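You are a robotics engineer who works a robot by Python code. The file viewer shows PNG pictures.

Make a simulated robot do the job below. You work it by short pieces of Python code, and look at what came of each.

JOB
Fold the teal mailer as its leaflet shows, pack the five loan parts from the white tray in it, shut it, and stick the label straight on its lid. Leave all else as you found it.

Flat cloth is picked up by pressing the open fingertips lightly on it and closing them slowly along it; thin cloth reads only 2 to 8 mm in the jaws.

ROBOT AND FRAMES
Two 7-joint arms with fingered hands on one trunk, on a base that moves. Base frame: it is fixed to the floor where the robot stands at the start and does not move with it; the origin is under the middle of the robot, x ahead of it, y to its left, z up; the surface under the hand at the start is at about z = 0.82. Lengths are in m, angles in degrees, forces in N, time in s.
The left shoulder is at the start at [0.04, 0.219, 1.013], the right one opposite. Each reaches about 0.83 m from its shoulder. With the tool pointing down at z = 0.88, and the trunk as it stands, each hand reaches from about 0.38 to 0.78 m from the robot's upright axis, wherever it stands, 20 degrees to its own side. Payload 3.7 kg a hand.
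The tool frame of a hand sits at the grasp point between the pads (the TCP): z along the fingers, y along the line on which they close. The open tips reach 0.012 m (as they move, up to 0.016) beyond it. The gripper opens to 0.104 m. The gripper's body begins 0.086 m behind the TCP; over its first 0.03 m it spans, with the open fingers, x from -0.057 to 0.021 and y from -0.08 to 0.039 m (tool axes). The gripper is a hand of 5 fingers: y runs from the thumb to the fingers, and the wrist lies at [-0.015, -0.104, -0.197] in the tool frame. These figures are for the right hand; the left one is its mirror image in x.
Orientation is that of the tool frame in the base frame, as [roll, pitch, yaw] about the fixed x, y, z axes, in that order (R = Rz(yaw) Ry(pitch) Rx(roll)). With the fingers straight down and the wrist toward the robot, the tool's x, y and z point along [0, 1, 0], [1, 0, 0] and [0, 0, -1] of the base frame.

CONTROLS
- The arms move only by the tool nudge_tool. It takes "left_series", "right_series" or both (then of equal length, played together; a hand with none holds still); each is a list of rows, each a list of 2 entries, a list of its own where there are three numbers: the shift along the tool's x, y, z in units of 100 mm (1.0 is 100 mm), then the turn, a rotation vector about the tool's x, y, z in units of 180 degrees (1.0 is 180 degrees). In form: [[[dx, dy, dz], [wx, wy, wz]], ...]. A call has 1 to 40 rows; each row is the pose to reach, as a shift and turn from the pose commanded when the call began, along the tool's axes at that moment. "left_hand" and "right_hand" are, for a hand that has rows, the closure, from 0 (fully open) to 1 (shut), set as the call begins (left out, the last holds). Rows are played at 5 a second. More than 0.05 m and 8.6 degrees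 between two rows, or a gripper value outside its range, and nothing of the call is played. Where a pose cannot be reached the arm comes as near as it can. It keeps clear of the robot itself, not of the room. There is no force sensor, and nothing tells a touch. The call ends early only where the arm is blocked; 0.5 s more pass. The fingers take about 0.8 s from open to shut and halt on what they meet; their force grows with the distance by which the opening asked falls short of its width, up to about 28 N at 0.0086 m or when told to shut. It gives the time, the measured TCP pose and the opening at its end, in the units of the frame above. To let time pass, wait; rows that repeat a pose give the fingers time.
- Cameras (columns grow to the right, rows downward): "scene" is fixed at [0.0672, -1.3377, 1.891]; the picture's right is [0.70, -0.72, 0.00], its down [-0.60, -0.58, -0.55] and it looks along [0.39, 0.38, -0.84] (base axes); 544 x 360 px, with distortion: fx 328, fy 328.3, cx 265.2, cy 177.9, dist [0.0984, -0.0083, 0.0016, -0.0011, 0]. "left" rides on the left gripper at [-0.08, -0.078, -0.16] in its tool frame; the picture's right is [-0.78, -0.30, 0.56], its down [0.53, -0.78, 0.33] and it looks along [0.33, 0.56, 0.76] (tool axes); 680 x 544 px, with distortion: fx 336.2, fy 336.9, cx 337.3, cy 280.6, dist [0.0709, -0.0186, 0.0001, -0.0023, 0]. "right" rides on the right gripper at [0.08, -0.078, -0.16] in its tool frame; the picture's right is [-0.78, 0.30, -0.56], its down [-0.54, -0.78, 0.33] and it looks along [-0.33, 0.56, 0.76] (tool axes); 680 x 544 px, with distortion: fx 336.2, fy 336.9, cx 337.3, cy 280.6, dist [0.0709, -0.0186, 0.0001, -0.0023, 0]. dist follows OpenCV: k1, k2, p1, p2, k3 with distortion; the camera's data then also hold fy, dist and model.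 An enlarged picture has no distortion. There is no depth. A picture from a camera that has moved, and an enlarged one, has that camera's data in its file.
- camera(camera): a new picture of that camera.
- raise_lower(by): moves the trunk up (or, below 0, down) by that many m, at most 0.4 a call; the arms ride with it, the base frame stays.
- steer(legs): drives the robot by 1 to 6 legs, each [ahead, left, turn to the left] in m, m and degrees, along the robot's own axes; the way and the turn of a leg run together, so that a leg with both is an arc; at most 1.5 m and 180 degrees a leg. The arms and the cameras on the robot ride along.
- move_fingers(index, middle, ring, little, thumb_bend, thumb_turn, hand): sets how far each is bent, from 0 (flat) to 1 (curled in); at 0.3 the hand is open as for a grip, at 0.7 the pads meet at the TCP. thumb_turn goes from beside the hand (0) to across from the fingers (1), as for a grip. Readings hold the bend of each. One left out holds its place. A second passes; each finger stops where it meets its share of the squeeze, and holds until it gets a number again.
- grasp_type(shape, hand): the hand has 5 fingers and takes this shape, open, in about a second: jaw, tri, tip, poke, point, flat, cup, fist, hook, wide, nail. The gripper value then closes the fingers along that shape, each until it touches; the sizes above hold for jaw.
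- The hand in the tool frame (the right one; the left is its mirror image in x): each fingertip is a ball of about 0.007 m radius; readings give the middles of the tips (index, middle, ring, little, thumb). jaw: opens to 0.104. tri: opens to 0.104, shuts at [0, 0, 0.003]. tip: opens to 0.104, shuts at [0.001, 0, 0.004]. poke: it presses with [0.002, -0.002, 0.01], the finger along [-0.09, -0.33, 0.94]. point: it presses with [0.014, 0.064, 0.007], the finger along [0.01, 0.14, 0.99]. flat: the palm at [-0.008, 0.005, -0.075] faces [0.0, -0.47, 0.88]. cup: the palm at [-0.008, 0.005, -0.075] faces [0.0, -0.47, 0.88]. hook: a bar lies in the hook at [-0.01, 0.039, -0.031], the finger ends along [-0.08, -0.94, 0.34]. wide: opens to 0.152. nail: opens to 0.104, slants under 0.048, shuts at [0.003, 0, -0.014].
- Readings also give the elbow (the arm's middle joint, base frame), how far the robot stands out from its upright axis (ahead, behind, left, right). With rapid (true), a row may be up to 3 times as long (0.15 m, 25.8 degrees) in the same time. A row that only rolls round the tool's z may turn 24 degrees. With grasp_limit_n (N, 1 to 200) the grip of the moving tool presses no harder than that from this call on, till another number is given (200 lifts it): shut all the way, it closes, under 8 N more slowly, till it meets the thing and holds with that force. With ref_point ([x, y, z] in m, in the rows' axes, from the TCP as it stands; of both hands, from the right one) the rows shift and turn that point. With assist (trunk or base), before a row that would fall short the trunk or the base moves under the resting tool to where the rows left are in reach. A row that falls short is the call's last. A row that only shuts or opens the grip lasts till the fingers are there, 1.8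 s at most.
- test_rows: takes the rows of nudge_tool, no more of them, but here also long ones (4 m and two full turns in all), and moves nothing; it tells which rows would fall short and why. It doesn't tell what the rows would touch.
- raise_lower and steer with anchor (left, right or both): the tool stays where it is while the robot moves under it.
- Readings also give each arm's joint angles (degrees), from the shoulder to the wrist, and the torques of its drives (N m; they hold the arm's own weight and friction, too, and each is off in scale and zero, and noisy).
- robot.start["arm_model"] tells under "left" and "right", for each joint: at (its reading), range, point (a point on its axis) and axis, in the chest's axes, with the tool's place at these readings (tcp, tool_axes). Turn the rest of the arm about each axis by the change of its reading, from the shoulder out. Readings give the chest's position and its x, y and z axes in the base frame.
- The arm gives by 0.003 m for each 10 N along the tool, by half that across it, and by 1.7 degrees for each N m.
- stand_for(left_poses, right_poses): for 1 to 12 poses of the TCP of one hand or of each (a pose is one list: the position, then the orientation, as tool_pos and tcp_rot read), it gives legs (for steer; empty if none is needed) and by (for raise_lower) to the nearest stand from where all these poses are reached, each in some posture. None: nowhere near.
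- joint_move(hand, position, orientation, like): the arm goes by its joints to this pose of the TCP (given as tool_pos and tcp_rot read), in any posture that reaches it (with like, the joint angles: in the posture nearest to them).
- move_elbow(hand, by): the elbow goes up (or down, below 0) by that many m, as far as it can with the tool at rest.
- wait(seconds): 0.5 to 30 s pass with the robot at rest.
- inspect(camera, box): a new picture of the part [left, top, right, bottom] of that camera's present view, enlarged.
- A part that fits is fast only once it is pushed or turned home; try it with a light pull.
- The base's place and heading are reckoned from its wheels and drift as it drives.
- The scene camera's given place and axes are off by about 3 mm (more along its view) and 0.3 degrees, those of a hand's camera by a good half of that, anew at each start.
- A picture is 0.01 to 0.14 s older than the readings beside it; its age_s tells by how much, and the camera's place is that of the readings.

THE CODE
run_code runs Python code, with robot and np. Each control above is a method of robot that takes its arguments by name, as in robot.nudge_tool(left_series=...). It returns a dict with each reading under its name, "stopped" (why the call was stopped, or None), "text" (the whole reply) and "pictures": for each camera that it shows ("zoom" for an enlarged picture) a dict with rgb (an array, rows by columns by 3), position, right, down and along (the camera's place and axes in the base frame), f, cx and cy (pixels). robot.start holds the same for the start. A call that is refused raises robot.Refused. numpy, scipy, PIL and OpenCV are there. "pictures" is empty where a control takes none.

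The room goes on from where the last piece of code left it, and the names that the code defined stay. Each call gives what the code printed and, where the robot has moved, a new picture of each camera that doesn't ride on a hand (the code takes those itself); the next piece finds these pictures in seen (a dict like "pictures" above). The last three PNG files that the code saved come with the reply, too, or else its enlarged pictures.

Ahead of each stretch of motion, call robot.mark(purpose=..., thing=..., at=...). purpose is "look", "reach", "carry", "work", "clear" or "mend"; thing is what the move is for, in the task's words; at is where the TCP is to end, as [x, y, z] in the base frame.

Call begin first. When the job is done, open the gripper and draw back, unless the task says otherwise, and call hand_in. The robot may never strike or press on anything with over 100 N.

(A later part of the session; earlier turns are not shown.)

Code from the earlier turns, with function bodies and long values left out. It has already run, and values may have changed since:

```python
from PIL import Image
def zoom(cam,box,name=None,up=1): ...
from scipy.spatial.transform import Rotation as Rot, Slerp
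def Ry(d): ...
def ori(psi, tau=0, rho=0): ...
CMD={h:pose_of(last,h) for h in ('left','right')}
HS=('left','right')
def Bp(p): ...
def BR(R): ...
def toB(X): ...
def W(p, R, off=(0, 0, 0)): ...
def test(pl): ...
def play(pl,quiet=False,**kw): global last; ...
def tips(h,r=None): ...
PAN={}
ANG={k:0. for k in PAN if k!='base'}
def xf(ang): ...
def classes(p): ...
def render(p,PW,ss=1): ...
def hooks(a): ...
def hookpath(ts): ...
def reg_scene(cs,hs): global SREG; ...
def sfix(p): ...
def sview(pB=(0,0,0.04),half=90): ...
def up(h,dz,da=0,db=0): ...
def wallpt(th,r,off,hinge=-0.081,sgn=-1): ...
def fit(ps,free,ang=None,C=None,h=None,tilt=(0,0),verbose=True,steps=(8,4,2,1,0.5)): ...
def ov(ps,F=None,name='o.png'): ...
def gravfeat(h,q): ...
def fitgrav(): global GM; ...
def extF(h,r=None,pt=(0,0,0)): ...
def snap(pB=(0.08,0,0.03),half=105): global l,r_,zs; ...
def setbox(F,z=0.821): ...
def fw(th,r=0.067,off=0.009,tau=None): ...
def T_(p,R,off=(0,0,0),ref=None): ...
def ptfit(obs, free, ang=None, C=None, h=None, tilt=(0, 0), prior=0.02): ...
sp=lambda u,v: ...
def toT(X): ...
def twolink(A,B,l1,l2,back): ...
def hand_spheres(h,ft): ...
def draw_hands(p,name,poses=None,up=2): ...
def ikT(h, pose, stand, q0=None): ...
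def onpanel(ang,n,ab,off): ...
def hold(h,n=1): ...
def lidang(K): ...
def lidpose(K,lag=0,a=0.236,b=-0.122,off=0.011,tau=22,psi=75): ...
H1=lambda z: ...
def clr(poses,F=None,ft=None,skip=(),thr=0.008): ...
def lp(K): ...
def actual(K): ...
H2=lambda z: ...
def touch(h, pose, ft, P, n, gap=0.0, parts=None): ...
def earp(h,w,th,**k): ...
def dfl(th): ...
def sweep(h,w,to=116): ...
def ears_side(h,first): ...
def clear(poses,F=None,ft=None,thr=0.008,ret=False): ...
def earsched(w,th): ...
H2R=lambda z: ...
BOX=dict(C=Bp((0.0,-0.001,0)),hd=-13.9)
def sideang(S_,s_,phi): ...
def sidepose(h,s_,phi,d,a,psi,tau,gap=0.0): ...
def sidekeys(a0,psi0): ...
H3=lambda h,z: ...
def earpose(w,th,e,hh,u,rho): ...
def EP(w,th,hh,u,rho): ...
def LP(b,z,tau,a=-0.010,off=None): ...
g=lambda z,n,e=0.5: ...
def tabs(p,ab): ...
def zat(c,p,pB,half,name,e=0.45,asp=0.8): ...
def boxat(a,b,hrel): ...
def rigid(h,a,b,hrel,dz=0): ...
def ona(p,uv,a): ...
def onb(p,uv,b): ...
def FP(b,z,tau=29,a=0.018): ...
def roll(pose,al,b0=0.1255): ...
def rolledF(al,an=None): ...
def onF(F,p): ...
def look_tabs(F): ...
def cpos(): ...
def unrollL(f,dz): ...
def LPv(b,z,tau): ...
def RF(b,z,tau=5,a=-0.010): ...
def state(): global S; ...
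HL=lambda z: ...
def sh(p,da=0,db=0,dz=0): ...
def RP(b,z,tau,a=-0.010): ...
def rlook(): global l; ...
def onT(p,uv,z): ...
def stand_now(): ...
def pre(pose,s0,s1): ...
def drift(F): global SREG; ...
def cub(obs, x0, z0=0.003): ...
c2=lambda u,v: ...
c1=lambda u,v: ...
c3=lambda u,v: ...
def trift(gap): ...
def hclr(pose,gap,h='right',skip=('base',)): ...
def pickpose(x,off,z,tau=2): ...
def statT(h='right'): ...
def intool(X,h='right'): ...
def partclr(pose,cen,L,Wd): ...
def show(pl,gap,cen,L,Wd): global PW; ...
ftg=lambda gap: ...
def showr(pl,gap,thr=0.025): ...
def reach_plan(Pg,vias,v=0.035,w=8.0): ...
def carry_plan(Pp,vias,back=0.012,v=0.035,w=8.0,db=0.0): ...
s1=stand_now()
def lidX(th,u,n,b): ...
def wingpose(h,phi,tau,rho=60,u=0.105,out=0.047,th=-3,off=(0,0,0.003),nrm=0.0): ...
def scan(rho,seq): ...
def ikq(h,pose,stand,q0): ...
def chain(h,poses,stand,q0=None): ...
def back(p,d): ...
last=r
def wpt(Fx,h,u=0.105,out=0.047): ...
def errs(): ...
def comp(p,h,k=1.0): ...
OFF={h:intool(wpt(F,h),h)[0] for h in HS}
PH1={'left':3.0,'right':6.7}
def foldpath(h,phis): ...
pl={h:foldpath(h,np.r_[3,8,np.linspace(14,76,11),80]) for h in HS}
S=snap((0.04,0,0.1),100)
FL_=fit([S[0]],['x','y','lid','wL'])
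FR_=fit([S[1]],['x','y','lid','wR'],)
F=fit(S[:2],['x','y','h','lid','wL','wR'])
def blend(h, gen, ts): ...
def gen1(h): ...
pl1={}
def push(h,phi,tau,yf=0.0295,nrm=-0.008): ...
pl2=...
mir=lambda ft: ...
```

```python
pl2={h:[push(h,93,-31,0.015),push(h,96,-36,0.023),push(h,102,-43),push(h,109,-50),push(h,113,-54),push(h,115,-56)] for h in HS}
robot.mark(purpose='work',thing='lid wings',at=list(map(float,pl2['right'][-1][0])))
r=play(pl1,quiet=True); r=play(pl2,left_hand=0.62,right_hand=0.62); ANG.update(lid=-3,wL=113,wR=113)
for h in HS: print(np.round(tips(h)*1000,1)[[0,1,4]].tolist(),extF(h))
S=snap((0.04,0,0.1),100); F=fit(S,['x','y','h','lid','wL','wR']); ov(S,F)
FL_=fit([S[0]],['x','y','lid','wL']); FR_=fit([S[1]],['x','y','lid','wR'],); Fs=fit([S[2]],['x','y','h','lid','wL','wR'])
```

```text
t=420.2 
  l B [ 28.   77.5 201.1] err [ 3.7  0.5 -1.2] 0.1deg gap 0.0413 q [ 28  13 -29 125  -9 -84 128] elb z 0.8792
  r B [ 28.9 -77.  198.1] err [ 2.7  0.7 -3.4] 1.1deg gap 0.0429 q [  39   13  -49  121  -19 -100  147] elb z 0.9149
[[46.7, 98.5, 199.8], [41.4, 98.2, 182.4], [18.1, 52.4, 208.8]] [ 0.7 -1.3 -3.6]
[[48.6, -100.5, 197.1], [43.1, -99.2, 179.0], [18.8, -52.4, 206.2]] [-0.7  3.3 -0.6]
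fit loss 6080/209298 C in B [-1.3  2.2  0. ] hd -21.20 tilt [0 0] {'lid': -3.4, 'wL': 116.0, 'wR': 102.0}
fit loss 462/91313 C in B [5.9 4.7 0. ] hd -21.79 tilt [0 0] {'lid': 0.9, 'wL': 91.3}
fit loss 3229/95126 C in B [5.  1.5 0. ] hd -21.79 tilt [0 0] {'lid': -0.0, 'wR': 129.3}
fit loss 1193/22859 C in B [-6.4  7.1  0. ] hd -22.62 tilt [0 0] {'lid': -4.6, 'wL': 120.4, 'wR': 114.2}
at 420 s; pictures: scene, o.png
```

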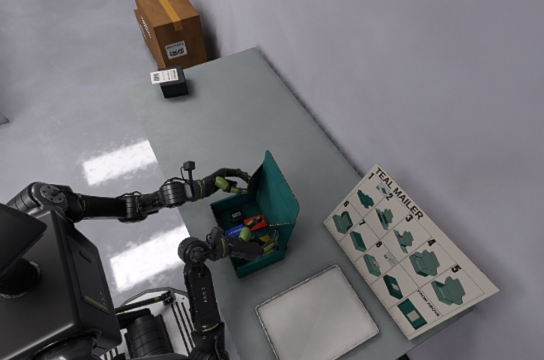

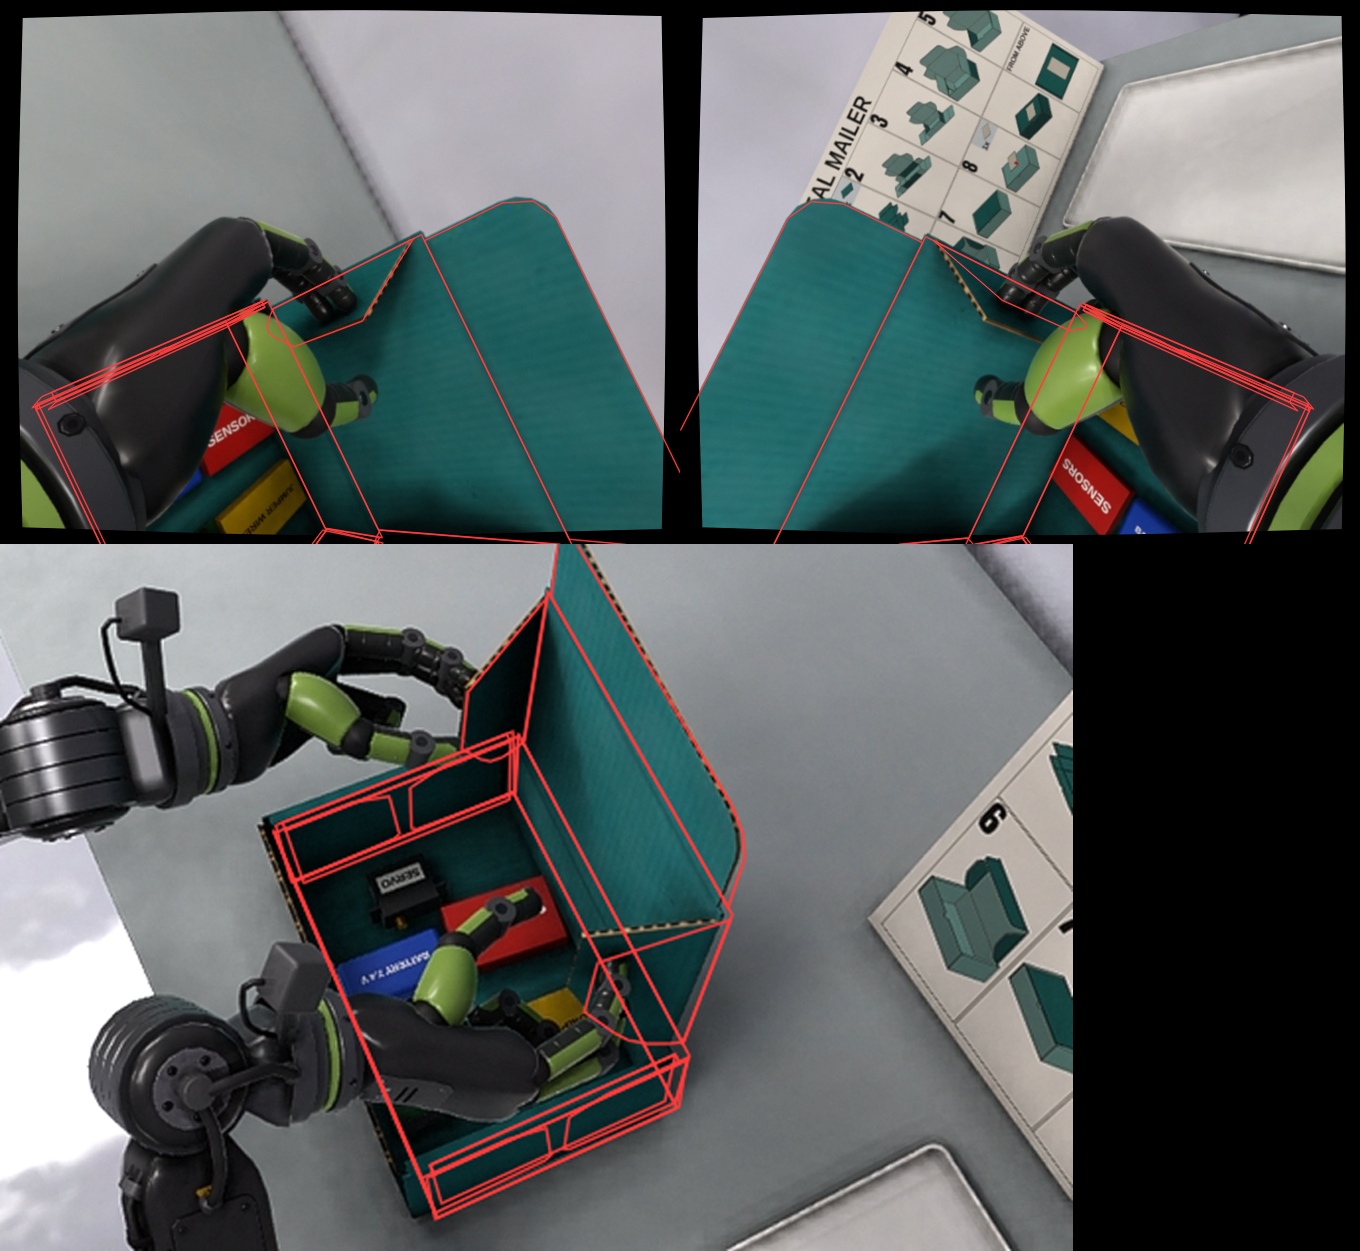

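```python
print({k:PAN[k] for k in ('wL','wR','tuck','lid')})
zL=zoom('left',[320,215,460,345]); zR=zoom('right',[220,215,360,345])
Image.fromarray((255*(np.concatenate([zL['rgb'],zR['rgb']],1)/255.)**0.5).astype('uint8')).save('z1.png'); print(zL['rgb'].shape)
```

```text
{'wL': ('lid', array([0.   , 0.114, 0.   ]), array([1., 0., 0.]), array([[0.161 , 0.114 , 0.    ],
       [0.1625, 0.123 , 0.    ],
       [0.168 , 0.137 , 0.    ],
       [0.178 , 0.15  , 0.    ],
       [0.192 , 0.1605, 0.    ],
       [0.228 , 0.1825, 0.    ],
       [0.287 , 0.1825, 0.    ],
       [0.312 , 0.114 , 0.    ]])), 'wR': ('lid', array([ 0.   , -0.114,  0.   ]), array([-1.,  0.,  0.]), array([[ 0.161 , -0.114 ,  0.    ],
       [ 0.1625, -0.123 ,  0.    ],
       [ 0.168 , -0.137 ,  0.    ],
       [ 0.178 , -0.15  ,  0.    ],
       [ 0.192 , -0.1605,  0.    ],
       [ 0.228 , -0.1825,  0.    ],
       [ 0.287 , -0.1825,  0.    ],
       [ 0.312 , -0.114 ,  0.    ]])), 'tuck': ('lid', array([0.318, 0.   , 0.   ]), array([ 0., -1.,  0.]), array([[ 0.318 , -0.1095,  0.    ],
       [ 0.369 , -0.1095,  0.    ],
       [ 0.383 , -0.103 ,  0.    ],
       [ 0.389 , -0.09  ,  0.    ],
       [ 0.389 ,  0.09  ,  0.    ],
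       [ 0.383 ,  0.103 ,  0.    ],
       [ 0.369 ,  0.1095,  0.    ],
       [ 0.318 ,  0.1095,  0.    ]])), 'lid': ('K', array([0.159, 0.   , 0.   ]), array([ 0., -1.,  0.]), array([[ 0.159, -0.114,  0.   ],
       [ 0.318, -0.114,  0.   ],
       [ 0.318,  0.114,  0.   ],
       [ 0.159,  0.114,  0.   ]]))}
(545, 680, 3)
at 420 s; pictures: z1.png
```

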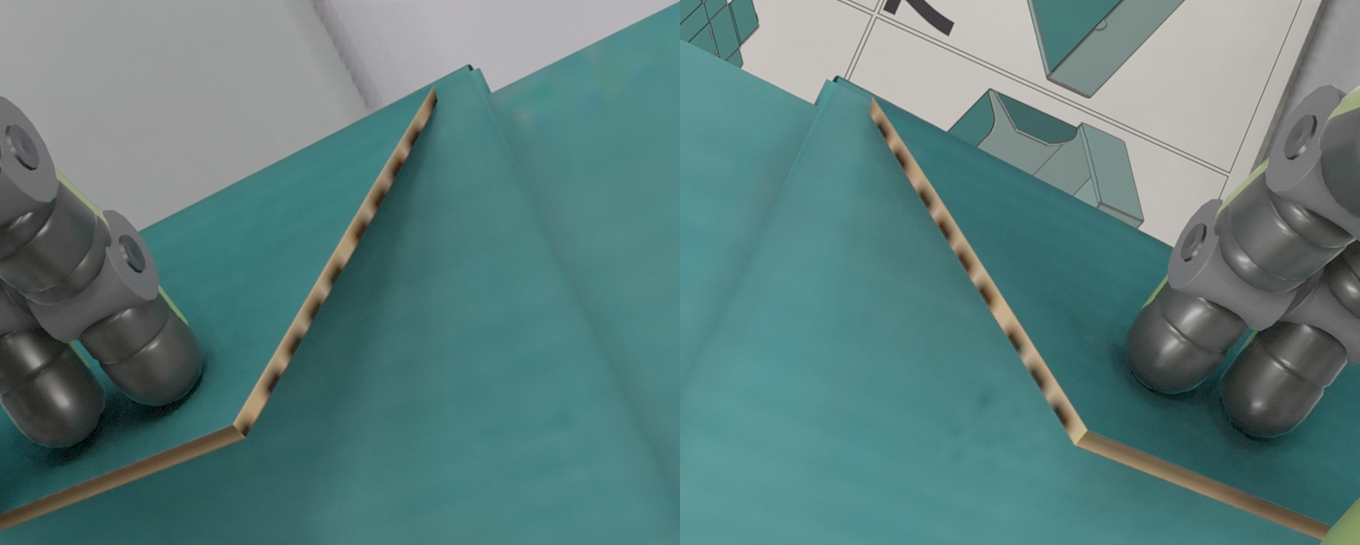

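```python
A0=dict(F[0],wL=115,wR=115)
_=ptfit([(zL,'wL',(287,182.5),(239,431)),(zL,'lid',(318,114),(474,67))],['x','y','z','wL'],ang=A0,C=F[1],h=F[2],prior=0.1)
_=ptfit([(zR,'wR',(287,-182.5),(401,437)),(zR,'lid',(318,-114),(153,78))],['x','y','z','wR'],ang=A0,C=F[1],h=F[2],prior=0.1)
```

```text
res mm [0.1 0.1] C in B [ 2.2  3.9 -0.3] hd -21.20 tilt [0 0] {'wL': 117.6}
res mm [0.1 0.1] C in B [-0.1  0.4 -0.5] hd -21.20 tilt [0 0] {'wR': 116.1}
at 420 s; pictures: none, as the robot has not moved
```

```python
setbox(F); ANG.update(wL=117,wR=116,lid=-3.4)
print('chest in B',np.round(toB(np.array(last['chest position'])),3))
def tuckpt(th,ga,r,nrm,b):
    t=np.radians(th+ga); C=lidX(th,0.159,0,b); return C+r*np.array([-np.sin(t),0,np.cos(t)])+nrm*np.array([-np.cos(t),0,-np.sin(t)])
def tpose(h,th,ga,tw,rho,b,r=0.054,nrm=0,off=(0,-0.005,0.003)):
    s=1 if h=='left' else -1
    return W(tuckpt(th,ga,r,nrm,b),Ry(-tw)@ori(0,0,-s*rho),off)
for h,bs in (('left',(0.0,-0.06)),('right',(-0.03,0.0))):
  for b in bs:
    for rho in (0,25,45):
        ps=[tpose(h,-2,0,8,rho,b),tpose(h,-2,45,35,rho,b),tpose(h,0,85,60,rho,b)]+[tpose(h,th,100,60,rho,b,0.047,-0.008,(0,0.03,0.004)) for th in (25,55,76)]
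        print(h,b,rho,chain(h,ps,s1))
for h in HS:
    s=1 if h=='left' else -1
    for b,psi,tau,rho in ((0.10,30,20,50),(0.09,10,10,60),(0.06,5,0,60),(0.03,0,0,60),(0.10,0,20,30)):
        p=W((0.091,s*b,0.045),ori(-s*psi*0,tau,-s*rho),(0,0.03,0.004))
        print(h,b,tau,rho,chain(h,[p],s1),clr({h:p},F=(dict(ANG,wL=90,wR=90,lid=40),BOX['C'],BOX['hd'],(0,0)),ft={h:trift(0.046) if h=='right' else mir(trift(0.046))},skip=('/e',),thr=0.003))
```

```text
chest in B [-0.511 -0.065  0.327]
left 0.0 0 36 30 23 14 17 25 q [ -1  21 -57 118 -81 -56  82] elb [-0.36 -0.14  0.02]
left 0.0 25 48 30 22 13 15 25 q [-20   8 -21 119 -51   2  64] elb [-0.45 -0.19  0.02]
left 0.0 45 52 34 31 21 23 33 q [ -7  28 -30 111   2  15  40] elb [-0.38 -0.09  0.04]
left -0.06 0 29 28 28 21 24 32 q [  3  12 -64 111 -83 -61  80] elb [-0.34 -0.18  0.01]
left -0.06 25 41 33 26 17 19 28 q [  0  23 -53 115 -82 -32 104] elb [-0.35 -0.12  0.03]
left -0.06 45 45 35 32 23 25 34 q [ -7  17 -32 109 -13  11  46] elb [-0.39 -0.15  0.02]
right -0.03 0 33 23 27 21 25 32 q [  1   9 -61 110 -86 -66  79] elb [-0.35 -0.71  0.01]
right -0.03 25 44 28 22 14 18 27 q [  1  24 -57 116 -83 -44 103] elb [-0.35 -0.79  0.03]
right -0.03 45 50 29 26 19 22 31 q [-15  11 -25 112 -20  11  45] elb [-0.43 -0.72  0.02]
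right 0.0 0 30 23 23 22 25 28 q [  4   5 -64 106 -87 -69  79] elb [-0.34 -0.68  0.01]
right 0.0 25 44 31 25 18 21 30 q [  4  20 -60 113 -82 -47 101] elb [-0.34 -0.76  0.02]
right 0.0 45 48 31 29 21 24 29 q [-14   6 -27 110 -23  10  45] elb [-0.43 -0.69  0.02]
left 0.1 20 50 48 q [ 25  33 -31  95  43 -31  53] elb [-0.23 -0.07  0.09] l.index/K:-1 l.middle/K:0 l.index/lid:2 l.index/sL:-1 l.middle/sL:2 l.thenar/sL:-17 l.thumb/sL:-1 l.index/rL:1 l.thenar/rL:-8 l.thenar/iL:-11 l.thumb/iL:-7 l.thenar/wL:2
left 0.09 10 60 54 q [ 28  32 -29  86  75 -35  29] elb [-0.22 -0.07  0.09] l.index/K:-1 l.middle/K:0 l.ring/K:1 l.index/sL:1 l.ring/sL:-1 l.thenar/sL:-12 l.thumb/sL:-6 l.thenar/rL:-6 l.thenar/iL:-6 l.thumb/iL:-12 l.thenar/wL:2
left 0.06 0 60 49 q [ 34  27 -28  79  81 -47  22] elb [-0.19 -0.1   0.1 ] l.palm/K:1 l.index/K:-1 l.middle/K:0 l.ring/K:-7 l.little/K:-10 l.palm/lid:0 l.index/lid:1 l.palm/sL:-3 l.middle/sL:0 l.ring/sL:-4 l.little/sL:-8 l.thenar/sL:-13 l.palm/rL:-3 l.thenar/rL:-16 l.palm/iL:0 l.ring/iL:-6 l.little/iL:-5 l.thenar/iL:-15 l.palm/wL:0 l.index/wL:1 l.thenar/wL:-13
left 0.03 0 60 48 q [ 35  26 -32  81  78 -44  27] elb [-0.19 -0.1   0.1 ] l.palm/K:-9 l.index/K:-1 l.middle/K:-5 l.ring/K:-7 l.little/K:-10 l.palm/lid:-15 l.index/lid:0 l.middle/lid:-4 l.palm/sL:-14 l.little/sL:-8 l.palm/rL:-16 l.thenar/rL:1 l.palm/iL:-16 l.ring/iL:3 l.little/iL:-5 l.thenar/iL:1 l.palm/wL:-14 l.thenar/wL:-5
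left 0.1 20 30 43 q [ 31  33 -37 100  25 -46  56] elb [-0.21 -0.07  0.1 ] l.index/K:-1 l.middle/K:0 l.index/lid:-3 l.middle/sL:2 l.thenar/sL:-11 l.thenar/rL:-13 l.thenar/iL:-13 l.thumb/iL:-2 l.palm/wL:3 l.index/wL:-3 l.thenar/wL:-11
right 0.1 20 50 41 q [ 19  23 -29 103  14 -40  71] elb [-0.25 -0.78  0.05] r.index/K:-1 r.middle/K:0 r.index/lid:2 r.index/sR:-1 r.middle/sR:2 r.thenar/sR:-17 r.thumb/sR:-1 r.index/rR:1 r.thenar/rR:-8 r.thenar/iR:-11 r.thumb/iR:-7 r.thenar/wR:2
right 0.09 10 60 47 q [ 24  28 -31  97  42 -32  61] elb [-0.24 -0.81  0.07] r.index/K:-1 r.middle/K:0 r.ring/K:1 r.index/sR:1 r.ring/sR:-1 r.thenar/sR:-12 r.thumb/sR:-6 r.thenar/rR:-6 r.thenar/iR:-6 r.thumb/iR:-12 r.thenar/wR:2
right 0.06 0 60 51 q [ 32  28 -37  90  60 -36  50] elb [-0.2  -0.81  0.09] r.palm/K:1 r.index/K:-1 r.middle/K:0 r.ring/K:-7 r.little/K:-10 r.palm/lid:0 r.index/lid:1 r.palm/sR:-3 r.middle/sR:0 r.ring/sR:-4 r.little/sR:-8 r.thenar/sR:-13 r.palm/rR:-3 r.thenar/rR:-16 r.palm/iR:0 r.ring/iR:-6 r.little/iR:-5 r.thenar/iR:-15 r.palm/wR:0 r.index/wR:1 r.thenar/wR:-13
right 0.03 0 60 48 q [ 34  25 -40  89  54 -36  55] elb [-0.19 -0.79  0.09] r.palm/K:-9 r.index/K:-1 r.middle/K:-5 r.ring/K:-7 r.little/K:-10 r.palm/lid:-15 r.index/lid:0 r.middle/lid:-4 r.palm/sR:-14 r.little/sR:-8 r.palm/rR:-16 r.thenar/rR:1 r.palm/iR:-16 r.ring/iR:3 r.little/iR:-5 r.thenar/iR:1 r.palm/wR:-14 r.thenar/wR:-5
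right 0.1 20 30 38 q [ 28  25 -39 105   6 -57  70] elb [-0.22 -0.79  0.08] r.index/K:-1 r.middle/K:0 r.index/lid:-3 r.middle/sR:2 r.thenar/sR:-11 r.thenar/rR:-13 r.thenar/iR:-13 r.thumb/iR:-2 r.palm/wR:3 r.index/wR:-3 r.thenar/wR:-11
at 420 s; pictures: none, as the robot has not moved
```

```python
pl={h:[sh(CMD[h],da*1e-3,(1 if h=='left' else -1)*db*1e-3,0) for da,db in ((-3,8),(-7,20),(-12,32))] for h in HS}
for i,f in enumerate((107,95,85)): print(clr({h:pl[h][i] for h in HS},F=(dict(ANG,wL=max(f,90),wR=max(f,90)),BOX['C'],BOX['hd'],(0,0)),thr=0.02))
robot.mark(purpose='clear',thing='lid wings',at=list(map(float,pl['right'][-1][0])))
r=play(pl); ANG.update(wL=90,wR=90)
S=snap((0.04,0,0.1),100); F=fit(S[:2],['x','y','h','lid']); ov(S,F)
zL=zoom('left',[320,235,480,375]); zR=zoom('right',[200,235,360,375])
Image.fromarray((255*(np.concatenate([zL['rgb'],zR['rgb']],1)/255.)**0.5).astype('uint8')).save('z1.png')
```

```text
l.index/wL:-1 l.middle/wL:-1 r.index/wR:6 r.middle/wR:6
l.index/wL:-1 l.middle/wL:-1 r.index/wR:7 r.middle/wR:6
l.index/wL:5 l.middle/wL:5 r.index/wR:14 r.middle/wR:12
t=421.4 
  l B [ 18.5 106.4 200.9] err [ 4.1 -0.2 -1.4] 0.2deg gap 0.0398 q [ 25  18 -24 129  -4 -83 126] elb z 0.881
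  r B [  16.4 -109.2  198.2] err [ 1.6  3.  -3.3] 1.1deg gap 0.041 q [ 34  15 -43 127 -20 -99 142] elb z 0.8989
fit loss 3894/171531 C in B [-0.1 -1.2  0. ] hd -20.20 tilt [0 0] {'lid': -2.7}
at 422 s; pictures: scene, o.png, z1.png
```

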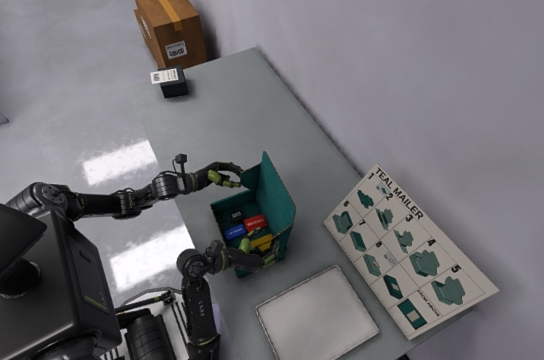

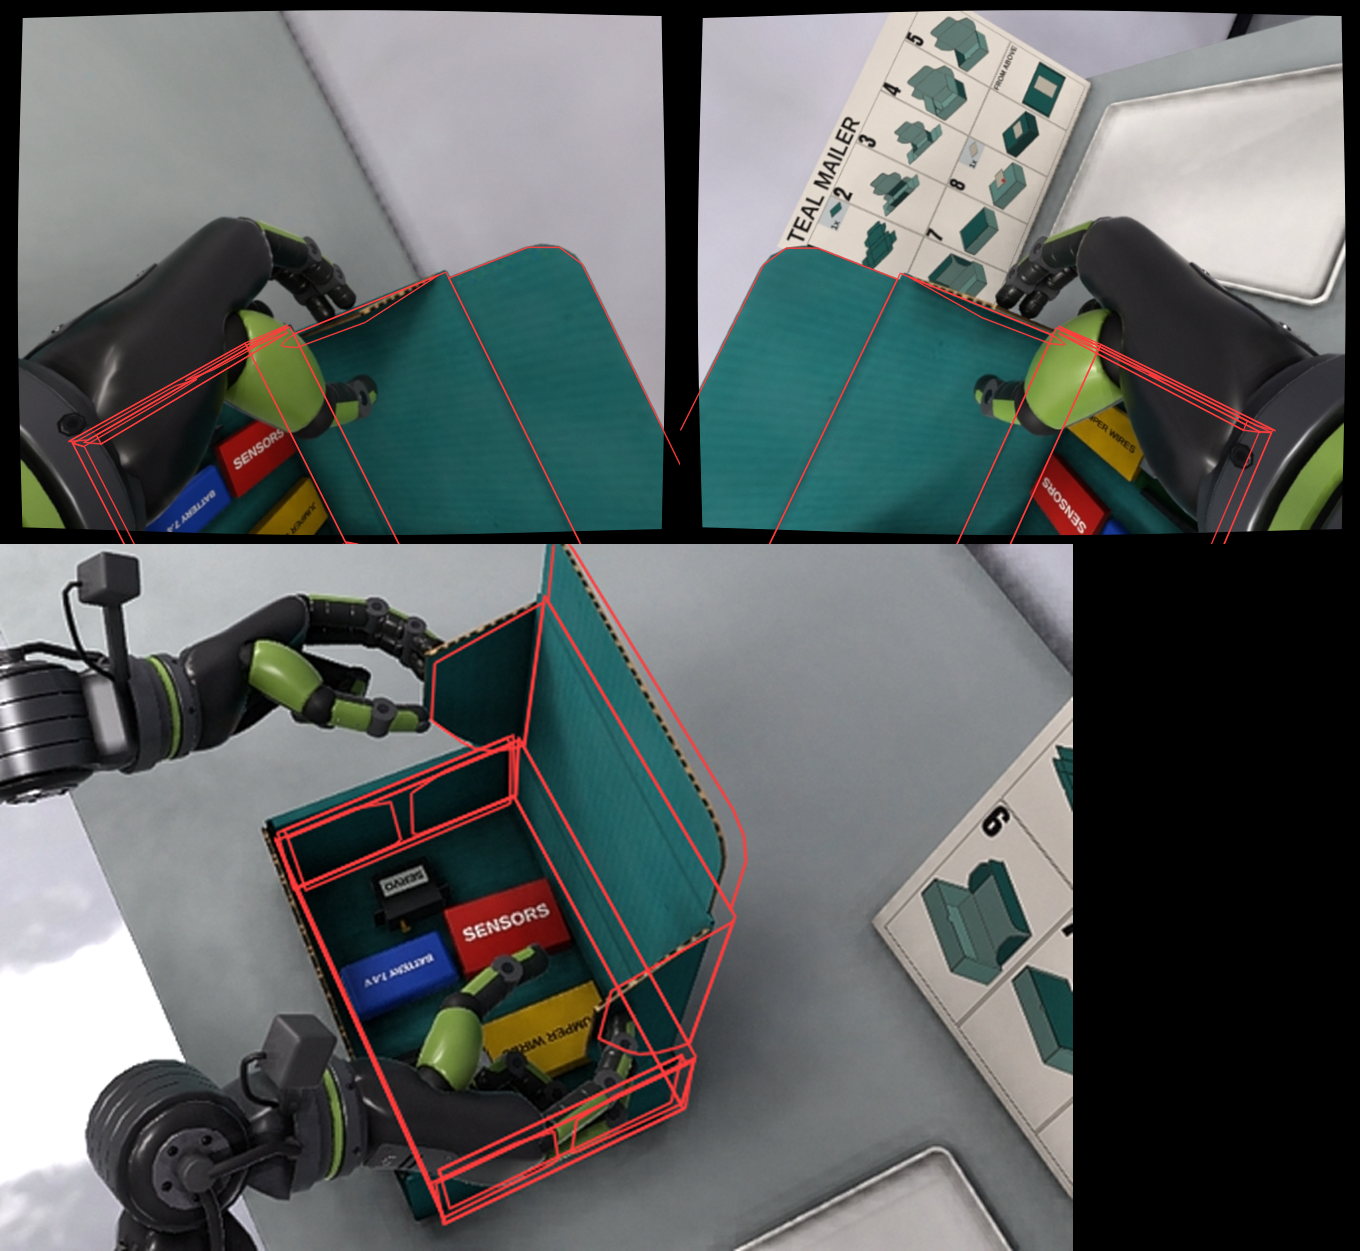

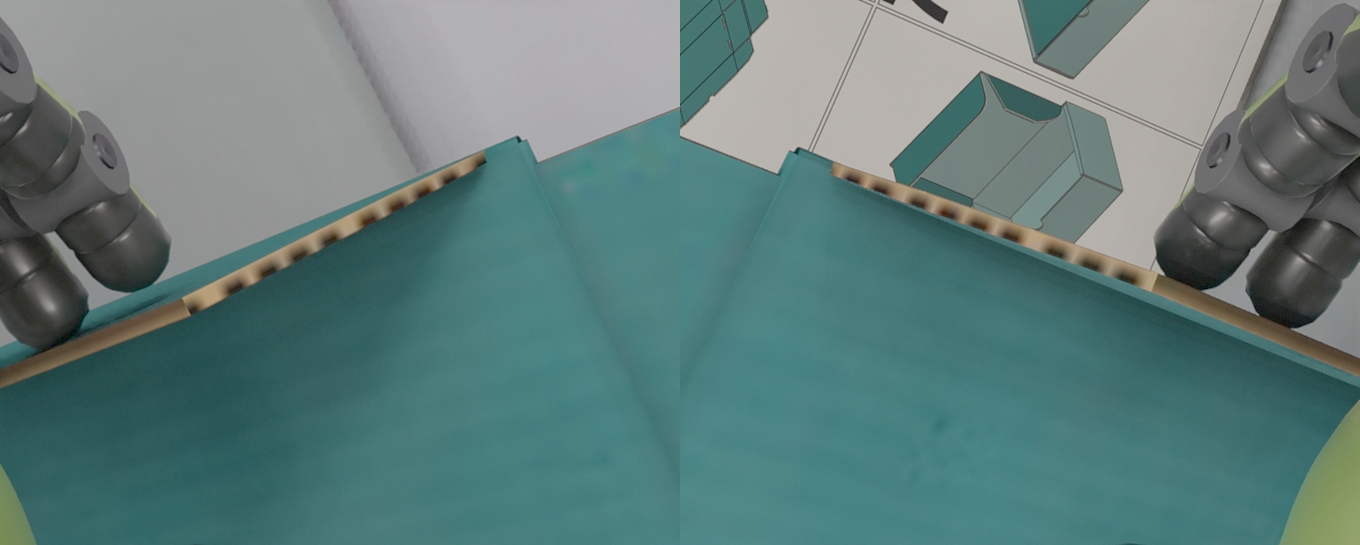

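```python
Fs=fit([S[2]],['x','y','h','lid','wL','wR'])
z1=sview((0.05,-0.114,0.21),22); z2=sview((0.05,0.114,0.21),22)
Image.fromarray((255*(np.concatenate([z2['rgb'],z1['rgb']],1)/255.)**0.5).astype('uint8')).resize((1360,448),Image.LANCZOS).save('z2.png'); print(z1['rgb'].shape)
for hh in (-21.9,):
    _=ptfit([(zL,'wL',(287,182.5),(187,306)),(zL,'lid',(318,114),(521,139))],['x','y','z','wL'],h=hh,prior=0.1)
    _=ptfit([(zR,'wR',(287,-182.5),(476,283)),(zR,'lid',(318,-114),(115,150))],['x','y','z','wR'],h=hh,prior=0.1)
for h in HS: print(np.round(tips(h)*1000,1)[[0,1,4]].tolist(),extF(h))
```

```text
fit loss 1140/22022 C in B [-7.6  5.   0. ] hd -22.57 tilt [0 0] {'lid': -2.7, 'wL': 89.4, 'wR': 80.8}
(358, 544, 3)
res mm [0.3 0.2] C in B [-6.9  2.6  1. ] hd -21.90 tilt [0 0] {'wL': 87.7}
res mm [0.3 0.3] C in B [-8.9  0.2  2. ] hd -21.90 tilt [0 0] {'wR': 82.0}
[[37.2, 128.1, 200.4], [30.7, 124.6, 185.0], [8.3, 81.4, 208.6]] [ 0.   0.3 -3.5]
[[34.6, -131.1, 196.9], [27.9, -130.5, 180.8], [6.4, -84.6, 206.3]] [ 0.6 -0.1 -1.1]
at 422 s; pictures: z2.png
```

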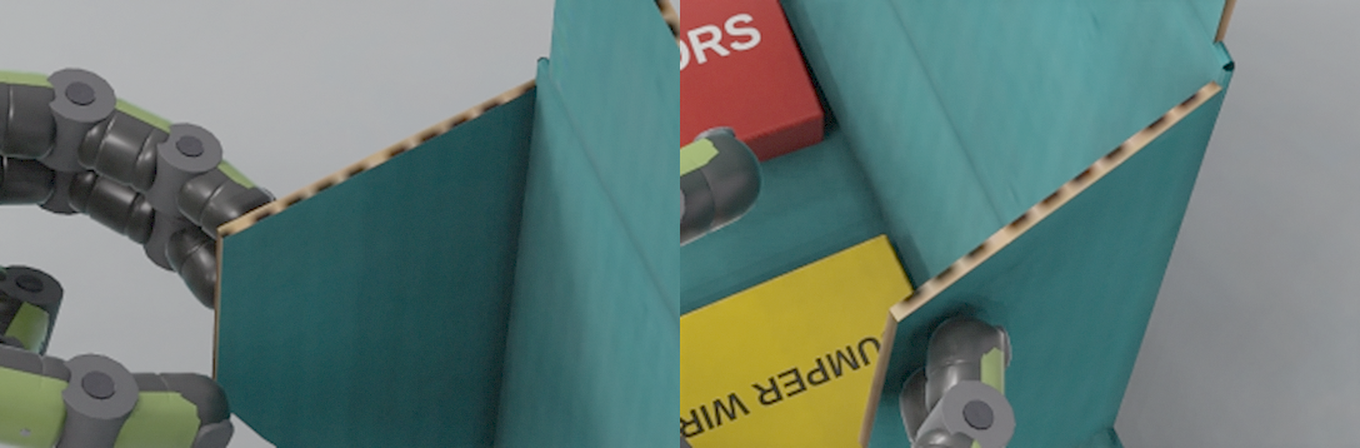

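```python
BOX['C']=Bp((-0.0077,0.0014,0)); BOX['hd']=-21.9; ANG.update(lid=-2.7,wL=87,wR=82); E=errs()
def push(h,phi,th,out=0.046): 
    p=wingpose(h,phi,57-phi,70,u=0.110,out=out,th=th,off=(0,0.0285,0.004),nrm=-0.008); return comp(sh(p,0,0.0012 if h=='left' else -0.0012,0),h,0.9)
seq=[(90,-3),(102,-4),(113,-5.5),(122,-7),(126,-8)]
pl={h:[push(h,f,th) for f,th in seq] for h in HS}
for h in HS: print(h,np.round(toB(CMD[h][0])*1000),[np.round(toB(p[0])*1000).tolist() for p in pl[h]],np.degrees(Rot.from_matrix(CMD[h][1].T@pl[h][0][1]).magnitude()).round(1),np.degrees(Rot.from_matrix(CMD[h][1].T@pl[h][-1][1]).magnitude()).round(1))
print(clr({h:pl[h][-1] for h in HS},F=(dict(ANG,wL=126,wR=126,lid=-8),BOX['C'],BOX['hd'],(0,0)),thr=0.02),[np.round(toB(pl[h][-1][0]+pl[h][-1][1]@[0,-0.104,-0.197])[1]*1000) for h in HS])
```

```text
left [ 21. 105. 202.] [[20.0, 102.0, 200.0], [21.0, 92.0, 202.0], [26.0, 84.0, 205.0], [32.0, 77.0, 206.0], [35.0, 74.0, 207.0]] 8.5 4.6
right [  24. -113.  201.] [[22.0, -104.0, 202.0], [24.0, -95.0, 204.0], [28.0, -86.0, 206.0], [34.0, -79.0, 208.0], [37.0, -77.0, 209.0]] 8.4 4.6
l.index/wL:10 l.middle/wL:9 r.index/wR:10 r.middle/wR:11 [np.float64(100.0), np.float64(-103.0)]
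at 422 s; pictures: none, as the robot has not moved
```

```python
T=xf(ANG); HG=T['lid'][0]@np.array([0.159,0,0])+T['lid'][1]; print(HG, T['F'][0]@np.array([-0.159,0,0])+T['F'][1], PAN['F'])
KL=90-ANG['K']
def lidX(th,u,n,b):
    t=np.radians(th); return np.array([HG[0]-u*np.sin(t)-n*np.cos(t),b,HG[2]+u*np.cos(t)-n*np.sin(t)])
def A_(th,**k): return (dict(ANG,lid=th+KL,**k),BOX['C'],BOX['hd'],(0,0))
def push(h,phi,th,out=0.048): 
    s=1 if h=='left' else -1
    P=wingpose(h,phi,0,70,u=0.110,out=out,th=th,off=(0,0,0),nrm=-0.008)[0]; R=pose_R[h]
    return comp(sh((P-R@[0,0.0285,0.004],R),0,0.0012*s,0),h,0.9)
pose_R={h:CMD[h][1] for h in HS}
seq=[(91,-6),(103,-7),(114,-8.5),(123,-10),(127,-11)]
pl={h:[push(h,f,th) for f,th in seq] for h in HS}
for h in HS: print(h,np.round(toB(CMD[h][0])*1000),[np.round(toB(p[0])*1000).tolist() for p in pl[h]])
for i,(f,th) in enumerate(seq): print(clr({h:(pl[h][i][0]+E[h],pl[h][i][1]) for h in HS},F=A_(th,wL=f,wR=f),thr=0.02),[np.round(toB(pl[h][i][0]+pl[h][i][1]@[0,-0.104,-0.197])[1]*1000) for h in HS])
print(test(pl)[:200])
```

```text
[0.0854 0.     0.0789] [-0.085   0.      0.0789] ('base', array([-0.081,  0.   ,  0.   ]), array([0., 1., 0.]), array([[-0.081 , -0.122 ,  0.    ],
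       [-0.159 , -0.122 ,  0.    ],
       [-0.159 , -0.011 ,  0.    ],
       [-0.151 , -0.007 ,  0.    ],
       [-0.1485,  0.    ,  0.    ],
       [-0.151 ,  0.007 ,  0.    ],
       [-0.159 ,  0.011 ,  0.    ],
       [-0.159 ,  0.122 ,  0.    ],
       [-0.081 ,  0.122 ,  0.    ]]))
left [ 21. 105. 202.] [[29.0, 101.0, 204.0], [31.0, 91.0, 205.0], [35.0, 81.0, 206.0], [41.0, 74.0, 206.0], [44.0, 71.0, 206.0]]
right [  24. -113.  201.] [[31.0, -103.0, 206.0], [33.0, -93.0, 207.0], [37.0, -84.0, 207.0], [43.0, -77.0, 208.0], [46.0, -74.0, 208.0]]
l.index/wL:1 l.middle/wL:-2 l.ring/wL:19 r.index/wR:1 r.middle/wR:0 r.ring/wR:19 [np.float64(118.0), np.float64(-121.0)]
l.index/wL:1 l.middle/wL:-1 r.index/wR:1 r.middle/wR:1 [np.float64(108.0), np.float64(-111.0)]
l.index/wL:1 l.middle/wL:-1 r.index/wR:0 r.middle/wR:1 [np.float64(98.0), np.float64(-102.0)]
l.index/wL:1 l.middle/wL:0 r.index/wR:0 r.middle/wR:2 [np.float64(91.0), np.float64(-94.0)]
l.index/wL:1 l.middle/wL:0 r.index/wR:0 r.middle/wR:2 [np.float64(88.0), np.float64(-91.0)]
every row is in reach
left fingertips at the last pose, as now bent (base frame): [[0.457, -0.912, 1.025], [0.449, -0.912, 1.01], [0.386, -0.885, 1.018], [0.377, -0.88, 1.01], [0.412, -0.944, 1.034]]
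at 422 s; pictures: scene
```

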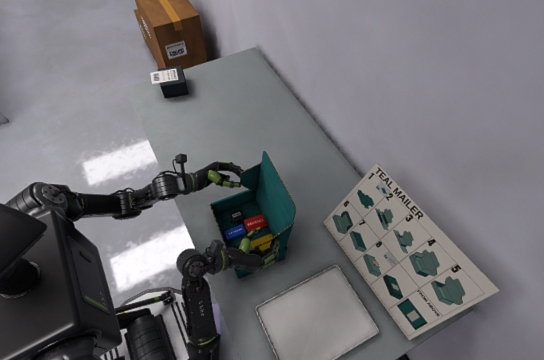

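```python
pl={h:[sh(CMD[h],0.006,0,0.002)]+pl[h] for h in HS}
robot.mark(purpose='work',thing='lid wings',at=list(map(float,pl['right'][-1][0])))
r=play(pl); ANG.update(lid=-8,wL=126,wR=126)
for h in HS: print(np.round(tips(h)*1000,1)[[0,1,4]].tolist(),extF(h))
S=snap((0.04,0,0.1),100); Fs=fit([S[2]],['x','y','h','lid']); ov(S,Fs)
zL=zoom('left',[320,205,480,355]); zR=zoom('right',[200,205,360,355])
Image.fromarray((255*(np.concatenate([zL['rgb'],zR['rgb']],1)/255.)**0.5).astype('uint8')).save('z1.png')
```

```text
t=423.3 
  l B [ 48.9  72.3 204.4] err [ 4.7  1.2 -1.8] 0.1deg gap 0.0406 q [ 30  12 -29 123  -9 -84 127] elb z 0.8843
  r B [ 46.9 -70.7 204.6] err [ 0.5  3.  -3.3] 1.0deg gap 0.0407 q [ 38   8 -45 118 -22 -98 142] elb z 0.9063
[[67.3, 94.3, 203.9], [61.5, 92.8, 187.8], [39.0, 47.2, 212.0]] [ 1.2 -2.7 -2.3]
[[65.0, -92.4, 202.4], [61.4, -93.0, 186.9], [36.8, -46.2, 212.7]] [-2.2  1.5 -0.6]
fit loss 810/23960 C in B [6.9 4.4 0. ] hd -22.35 tilt [0 0] {'lid': -8.0}
at 423 s; pictures: scene, o.png, z1.png
```

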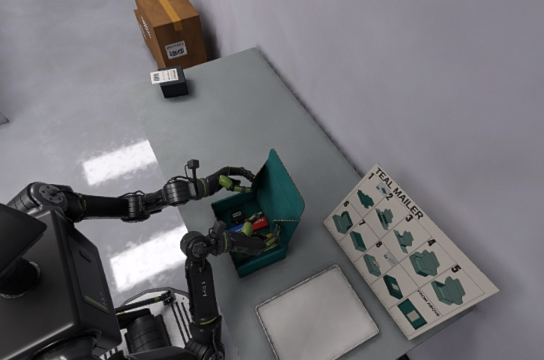

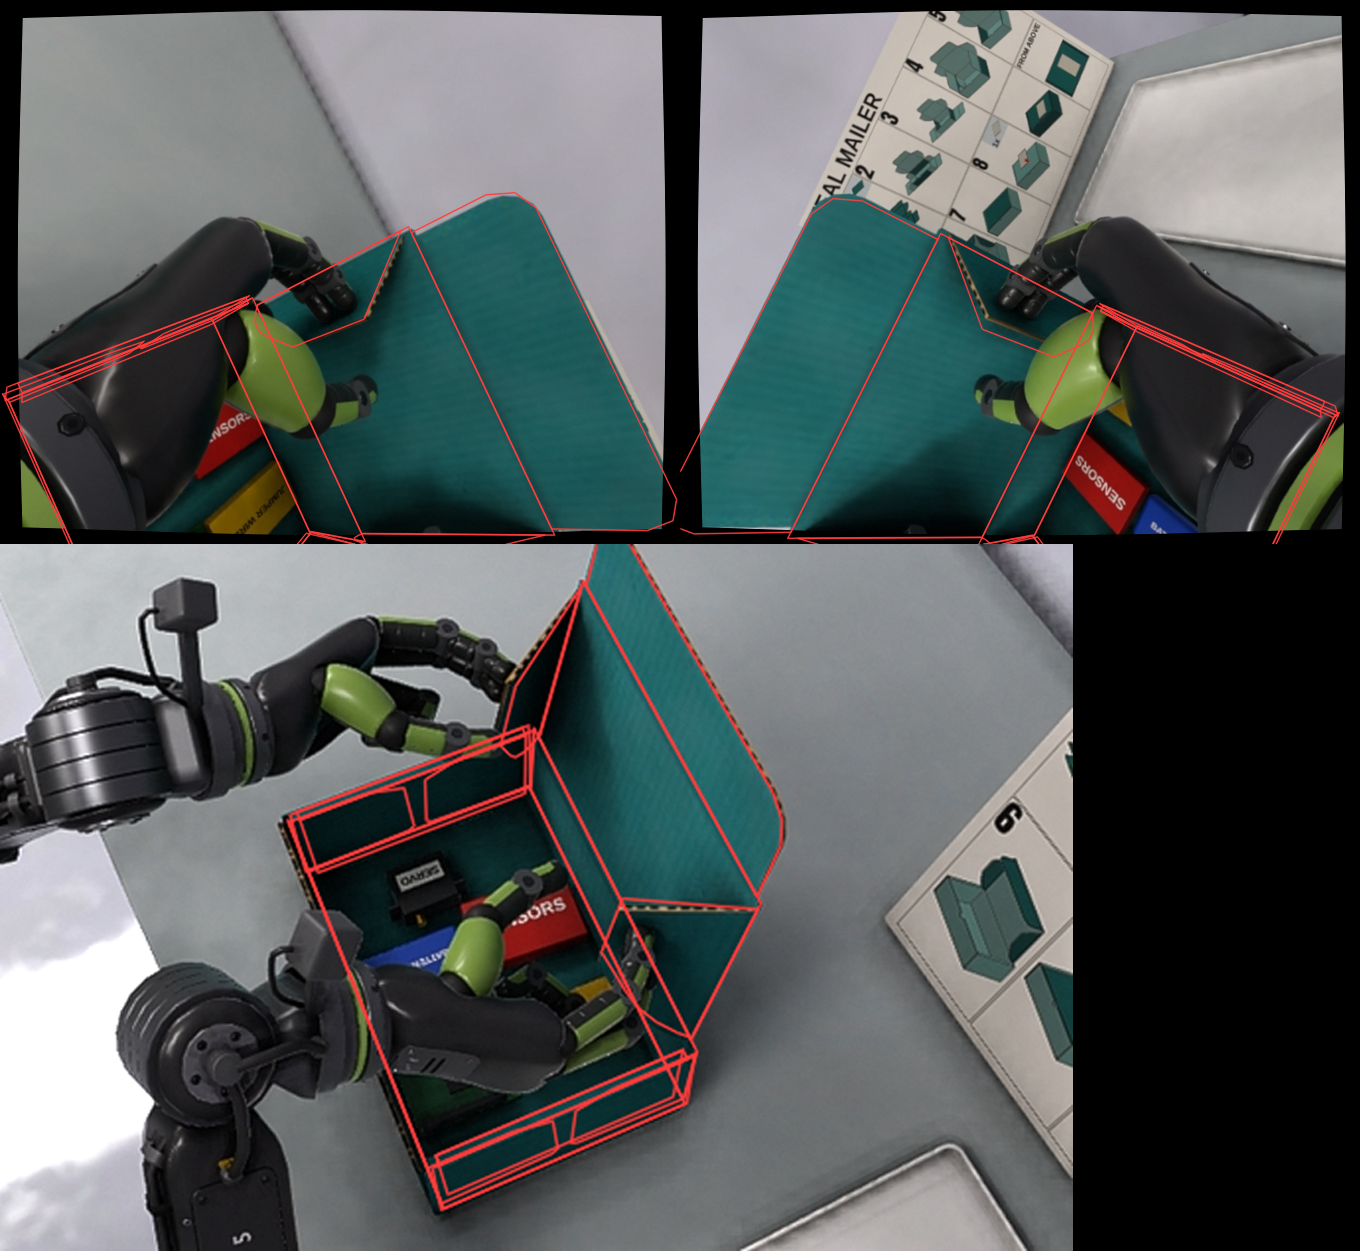

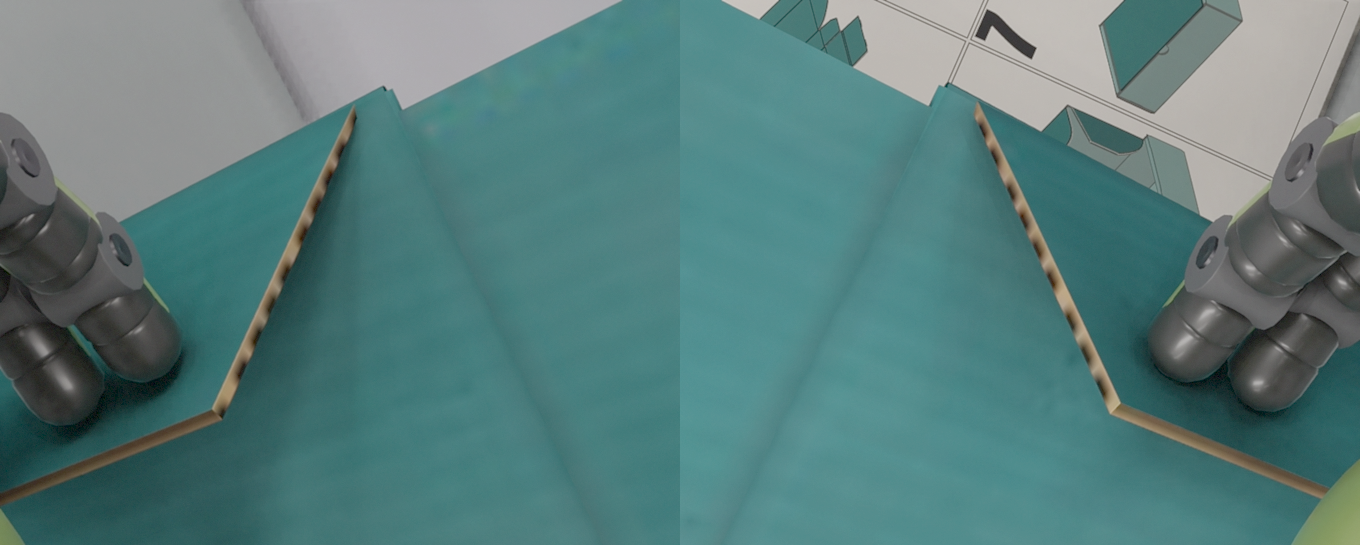

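```python
BOX['C']=Bp((0.0069,0.001,0))
_=ptfit([(zL,'wL',(287,182.5),(217,414)),(zL,'lid',(318,114),(387,88))],['x','y','z','wL'],prior=0.1)
_=ptfit([(zR,'wR',(287,-182.5),(436,409)),(zR,'lid',(318,-114),(265,86))],['x','y','z','wR'],prior=0.1)
Fs=fit([S[2]],['x','y','h','lid','wL','wR'])
```

```text
res mm [0.1 0.1] C in B [ 2.7 -0.6  0.8] hd -21.90 tilt [0 0] {'wL': 122.9}
res mm [0.1 0.1] C in B [ 1.7 -0.3 -0.1] hd -21.90 tilt [0 0] {'wR': 121.8}
fit loss 788/23960 C in B [-1.5  3.1  0. ] hd -22.24 tilt [0 0] {'lid': -8.5, 'wL': 180.4, 'wR': 128.3}
at 423 s; pictures: none, as the robot has not moved
```

```python
seq=((0.5,-4),(0.5,-4),(-6,5),(-14,18),(-24,33),(-32,42))
pl={h:[sh(CMD[h],da*1e-3,(1 if h=='left' else -1)*db*1e-3,0) for da,db in seq] for h in HS}
r=play(pl); ANG.update(lid=-3.5,wL=90,wR=88)
for h in HS: print(np.round(tips(h)*1000,1)[[0,1,4]].tolist(),extF(h))
S=snap((0.04,0,0.1),100); Fs=fit([S[2]],['x','y','h','lid','wL','wR']); ov(S,Fs)
zL=zoom('left',[320,235,480,375]); zR=zoom('right',[200,235,360,375])
Image.fromarray((255*(np.concatenate([zL['rgb'],zR['rgb']],1)/255.)**0.5).astype('uint8')).save('z1.png')
```

```text
t=425.1 
  l B [  9.6 111.8 205.5] err [ 4.3 -0.3 -0.7] 0.3deg gap 0.0406 q [ 24  19 -23 131  -3 -84 126] elb z 0.8794
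  r B [   8.4 -115.8  204.7] err [ 0.9  0.9 -3.2] 1.0deg gap 0.0389 q [  34   15  -43  129  -20 -101  141] elb z 0.8953
[[28.1, 133.7, 204.9], [21.2, 130.3, 188.0], [-0.3, 86.7, 213.2]] [ 2.2 -0.7 -2.9]
[[27.4, -137.4, 203.3], [21.2, -135.5, 187.7], [-1.8, -91.3, 212.8]] [-0.2  0.  -1.3]
fit loss 1056/23909 C in B [-2.2  2.7  0. ] hd -22.30 tilt [0 0] {'lid': -3.4, 'wL': 85.7, 'wR': 89.8}
at 425 s; pictures: scene, o.png, z1.png
```

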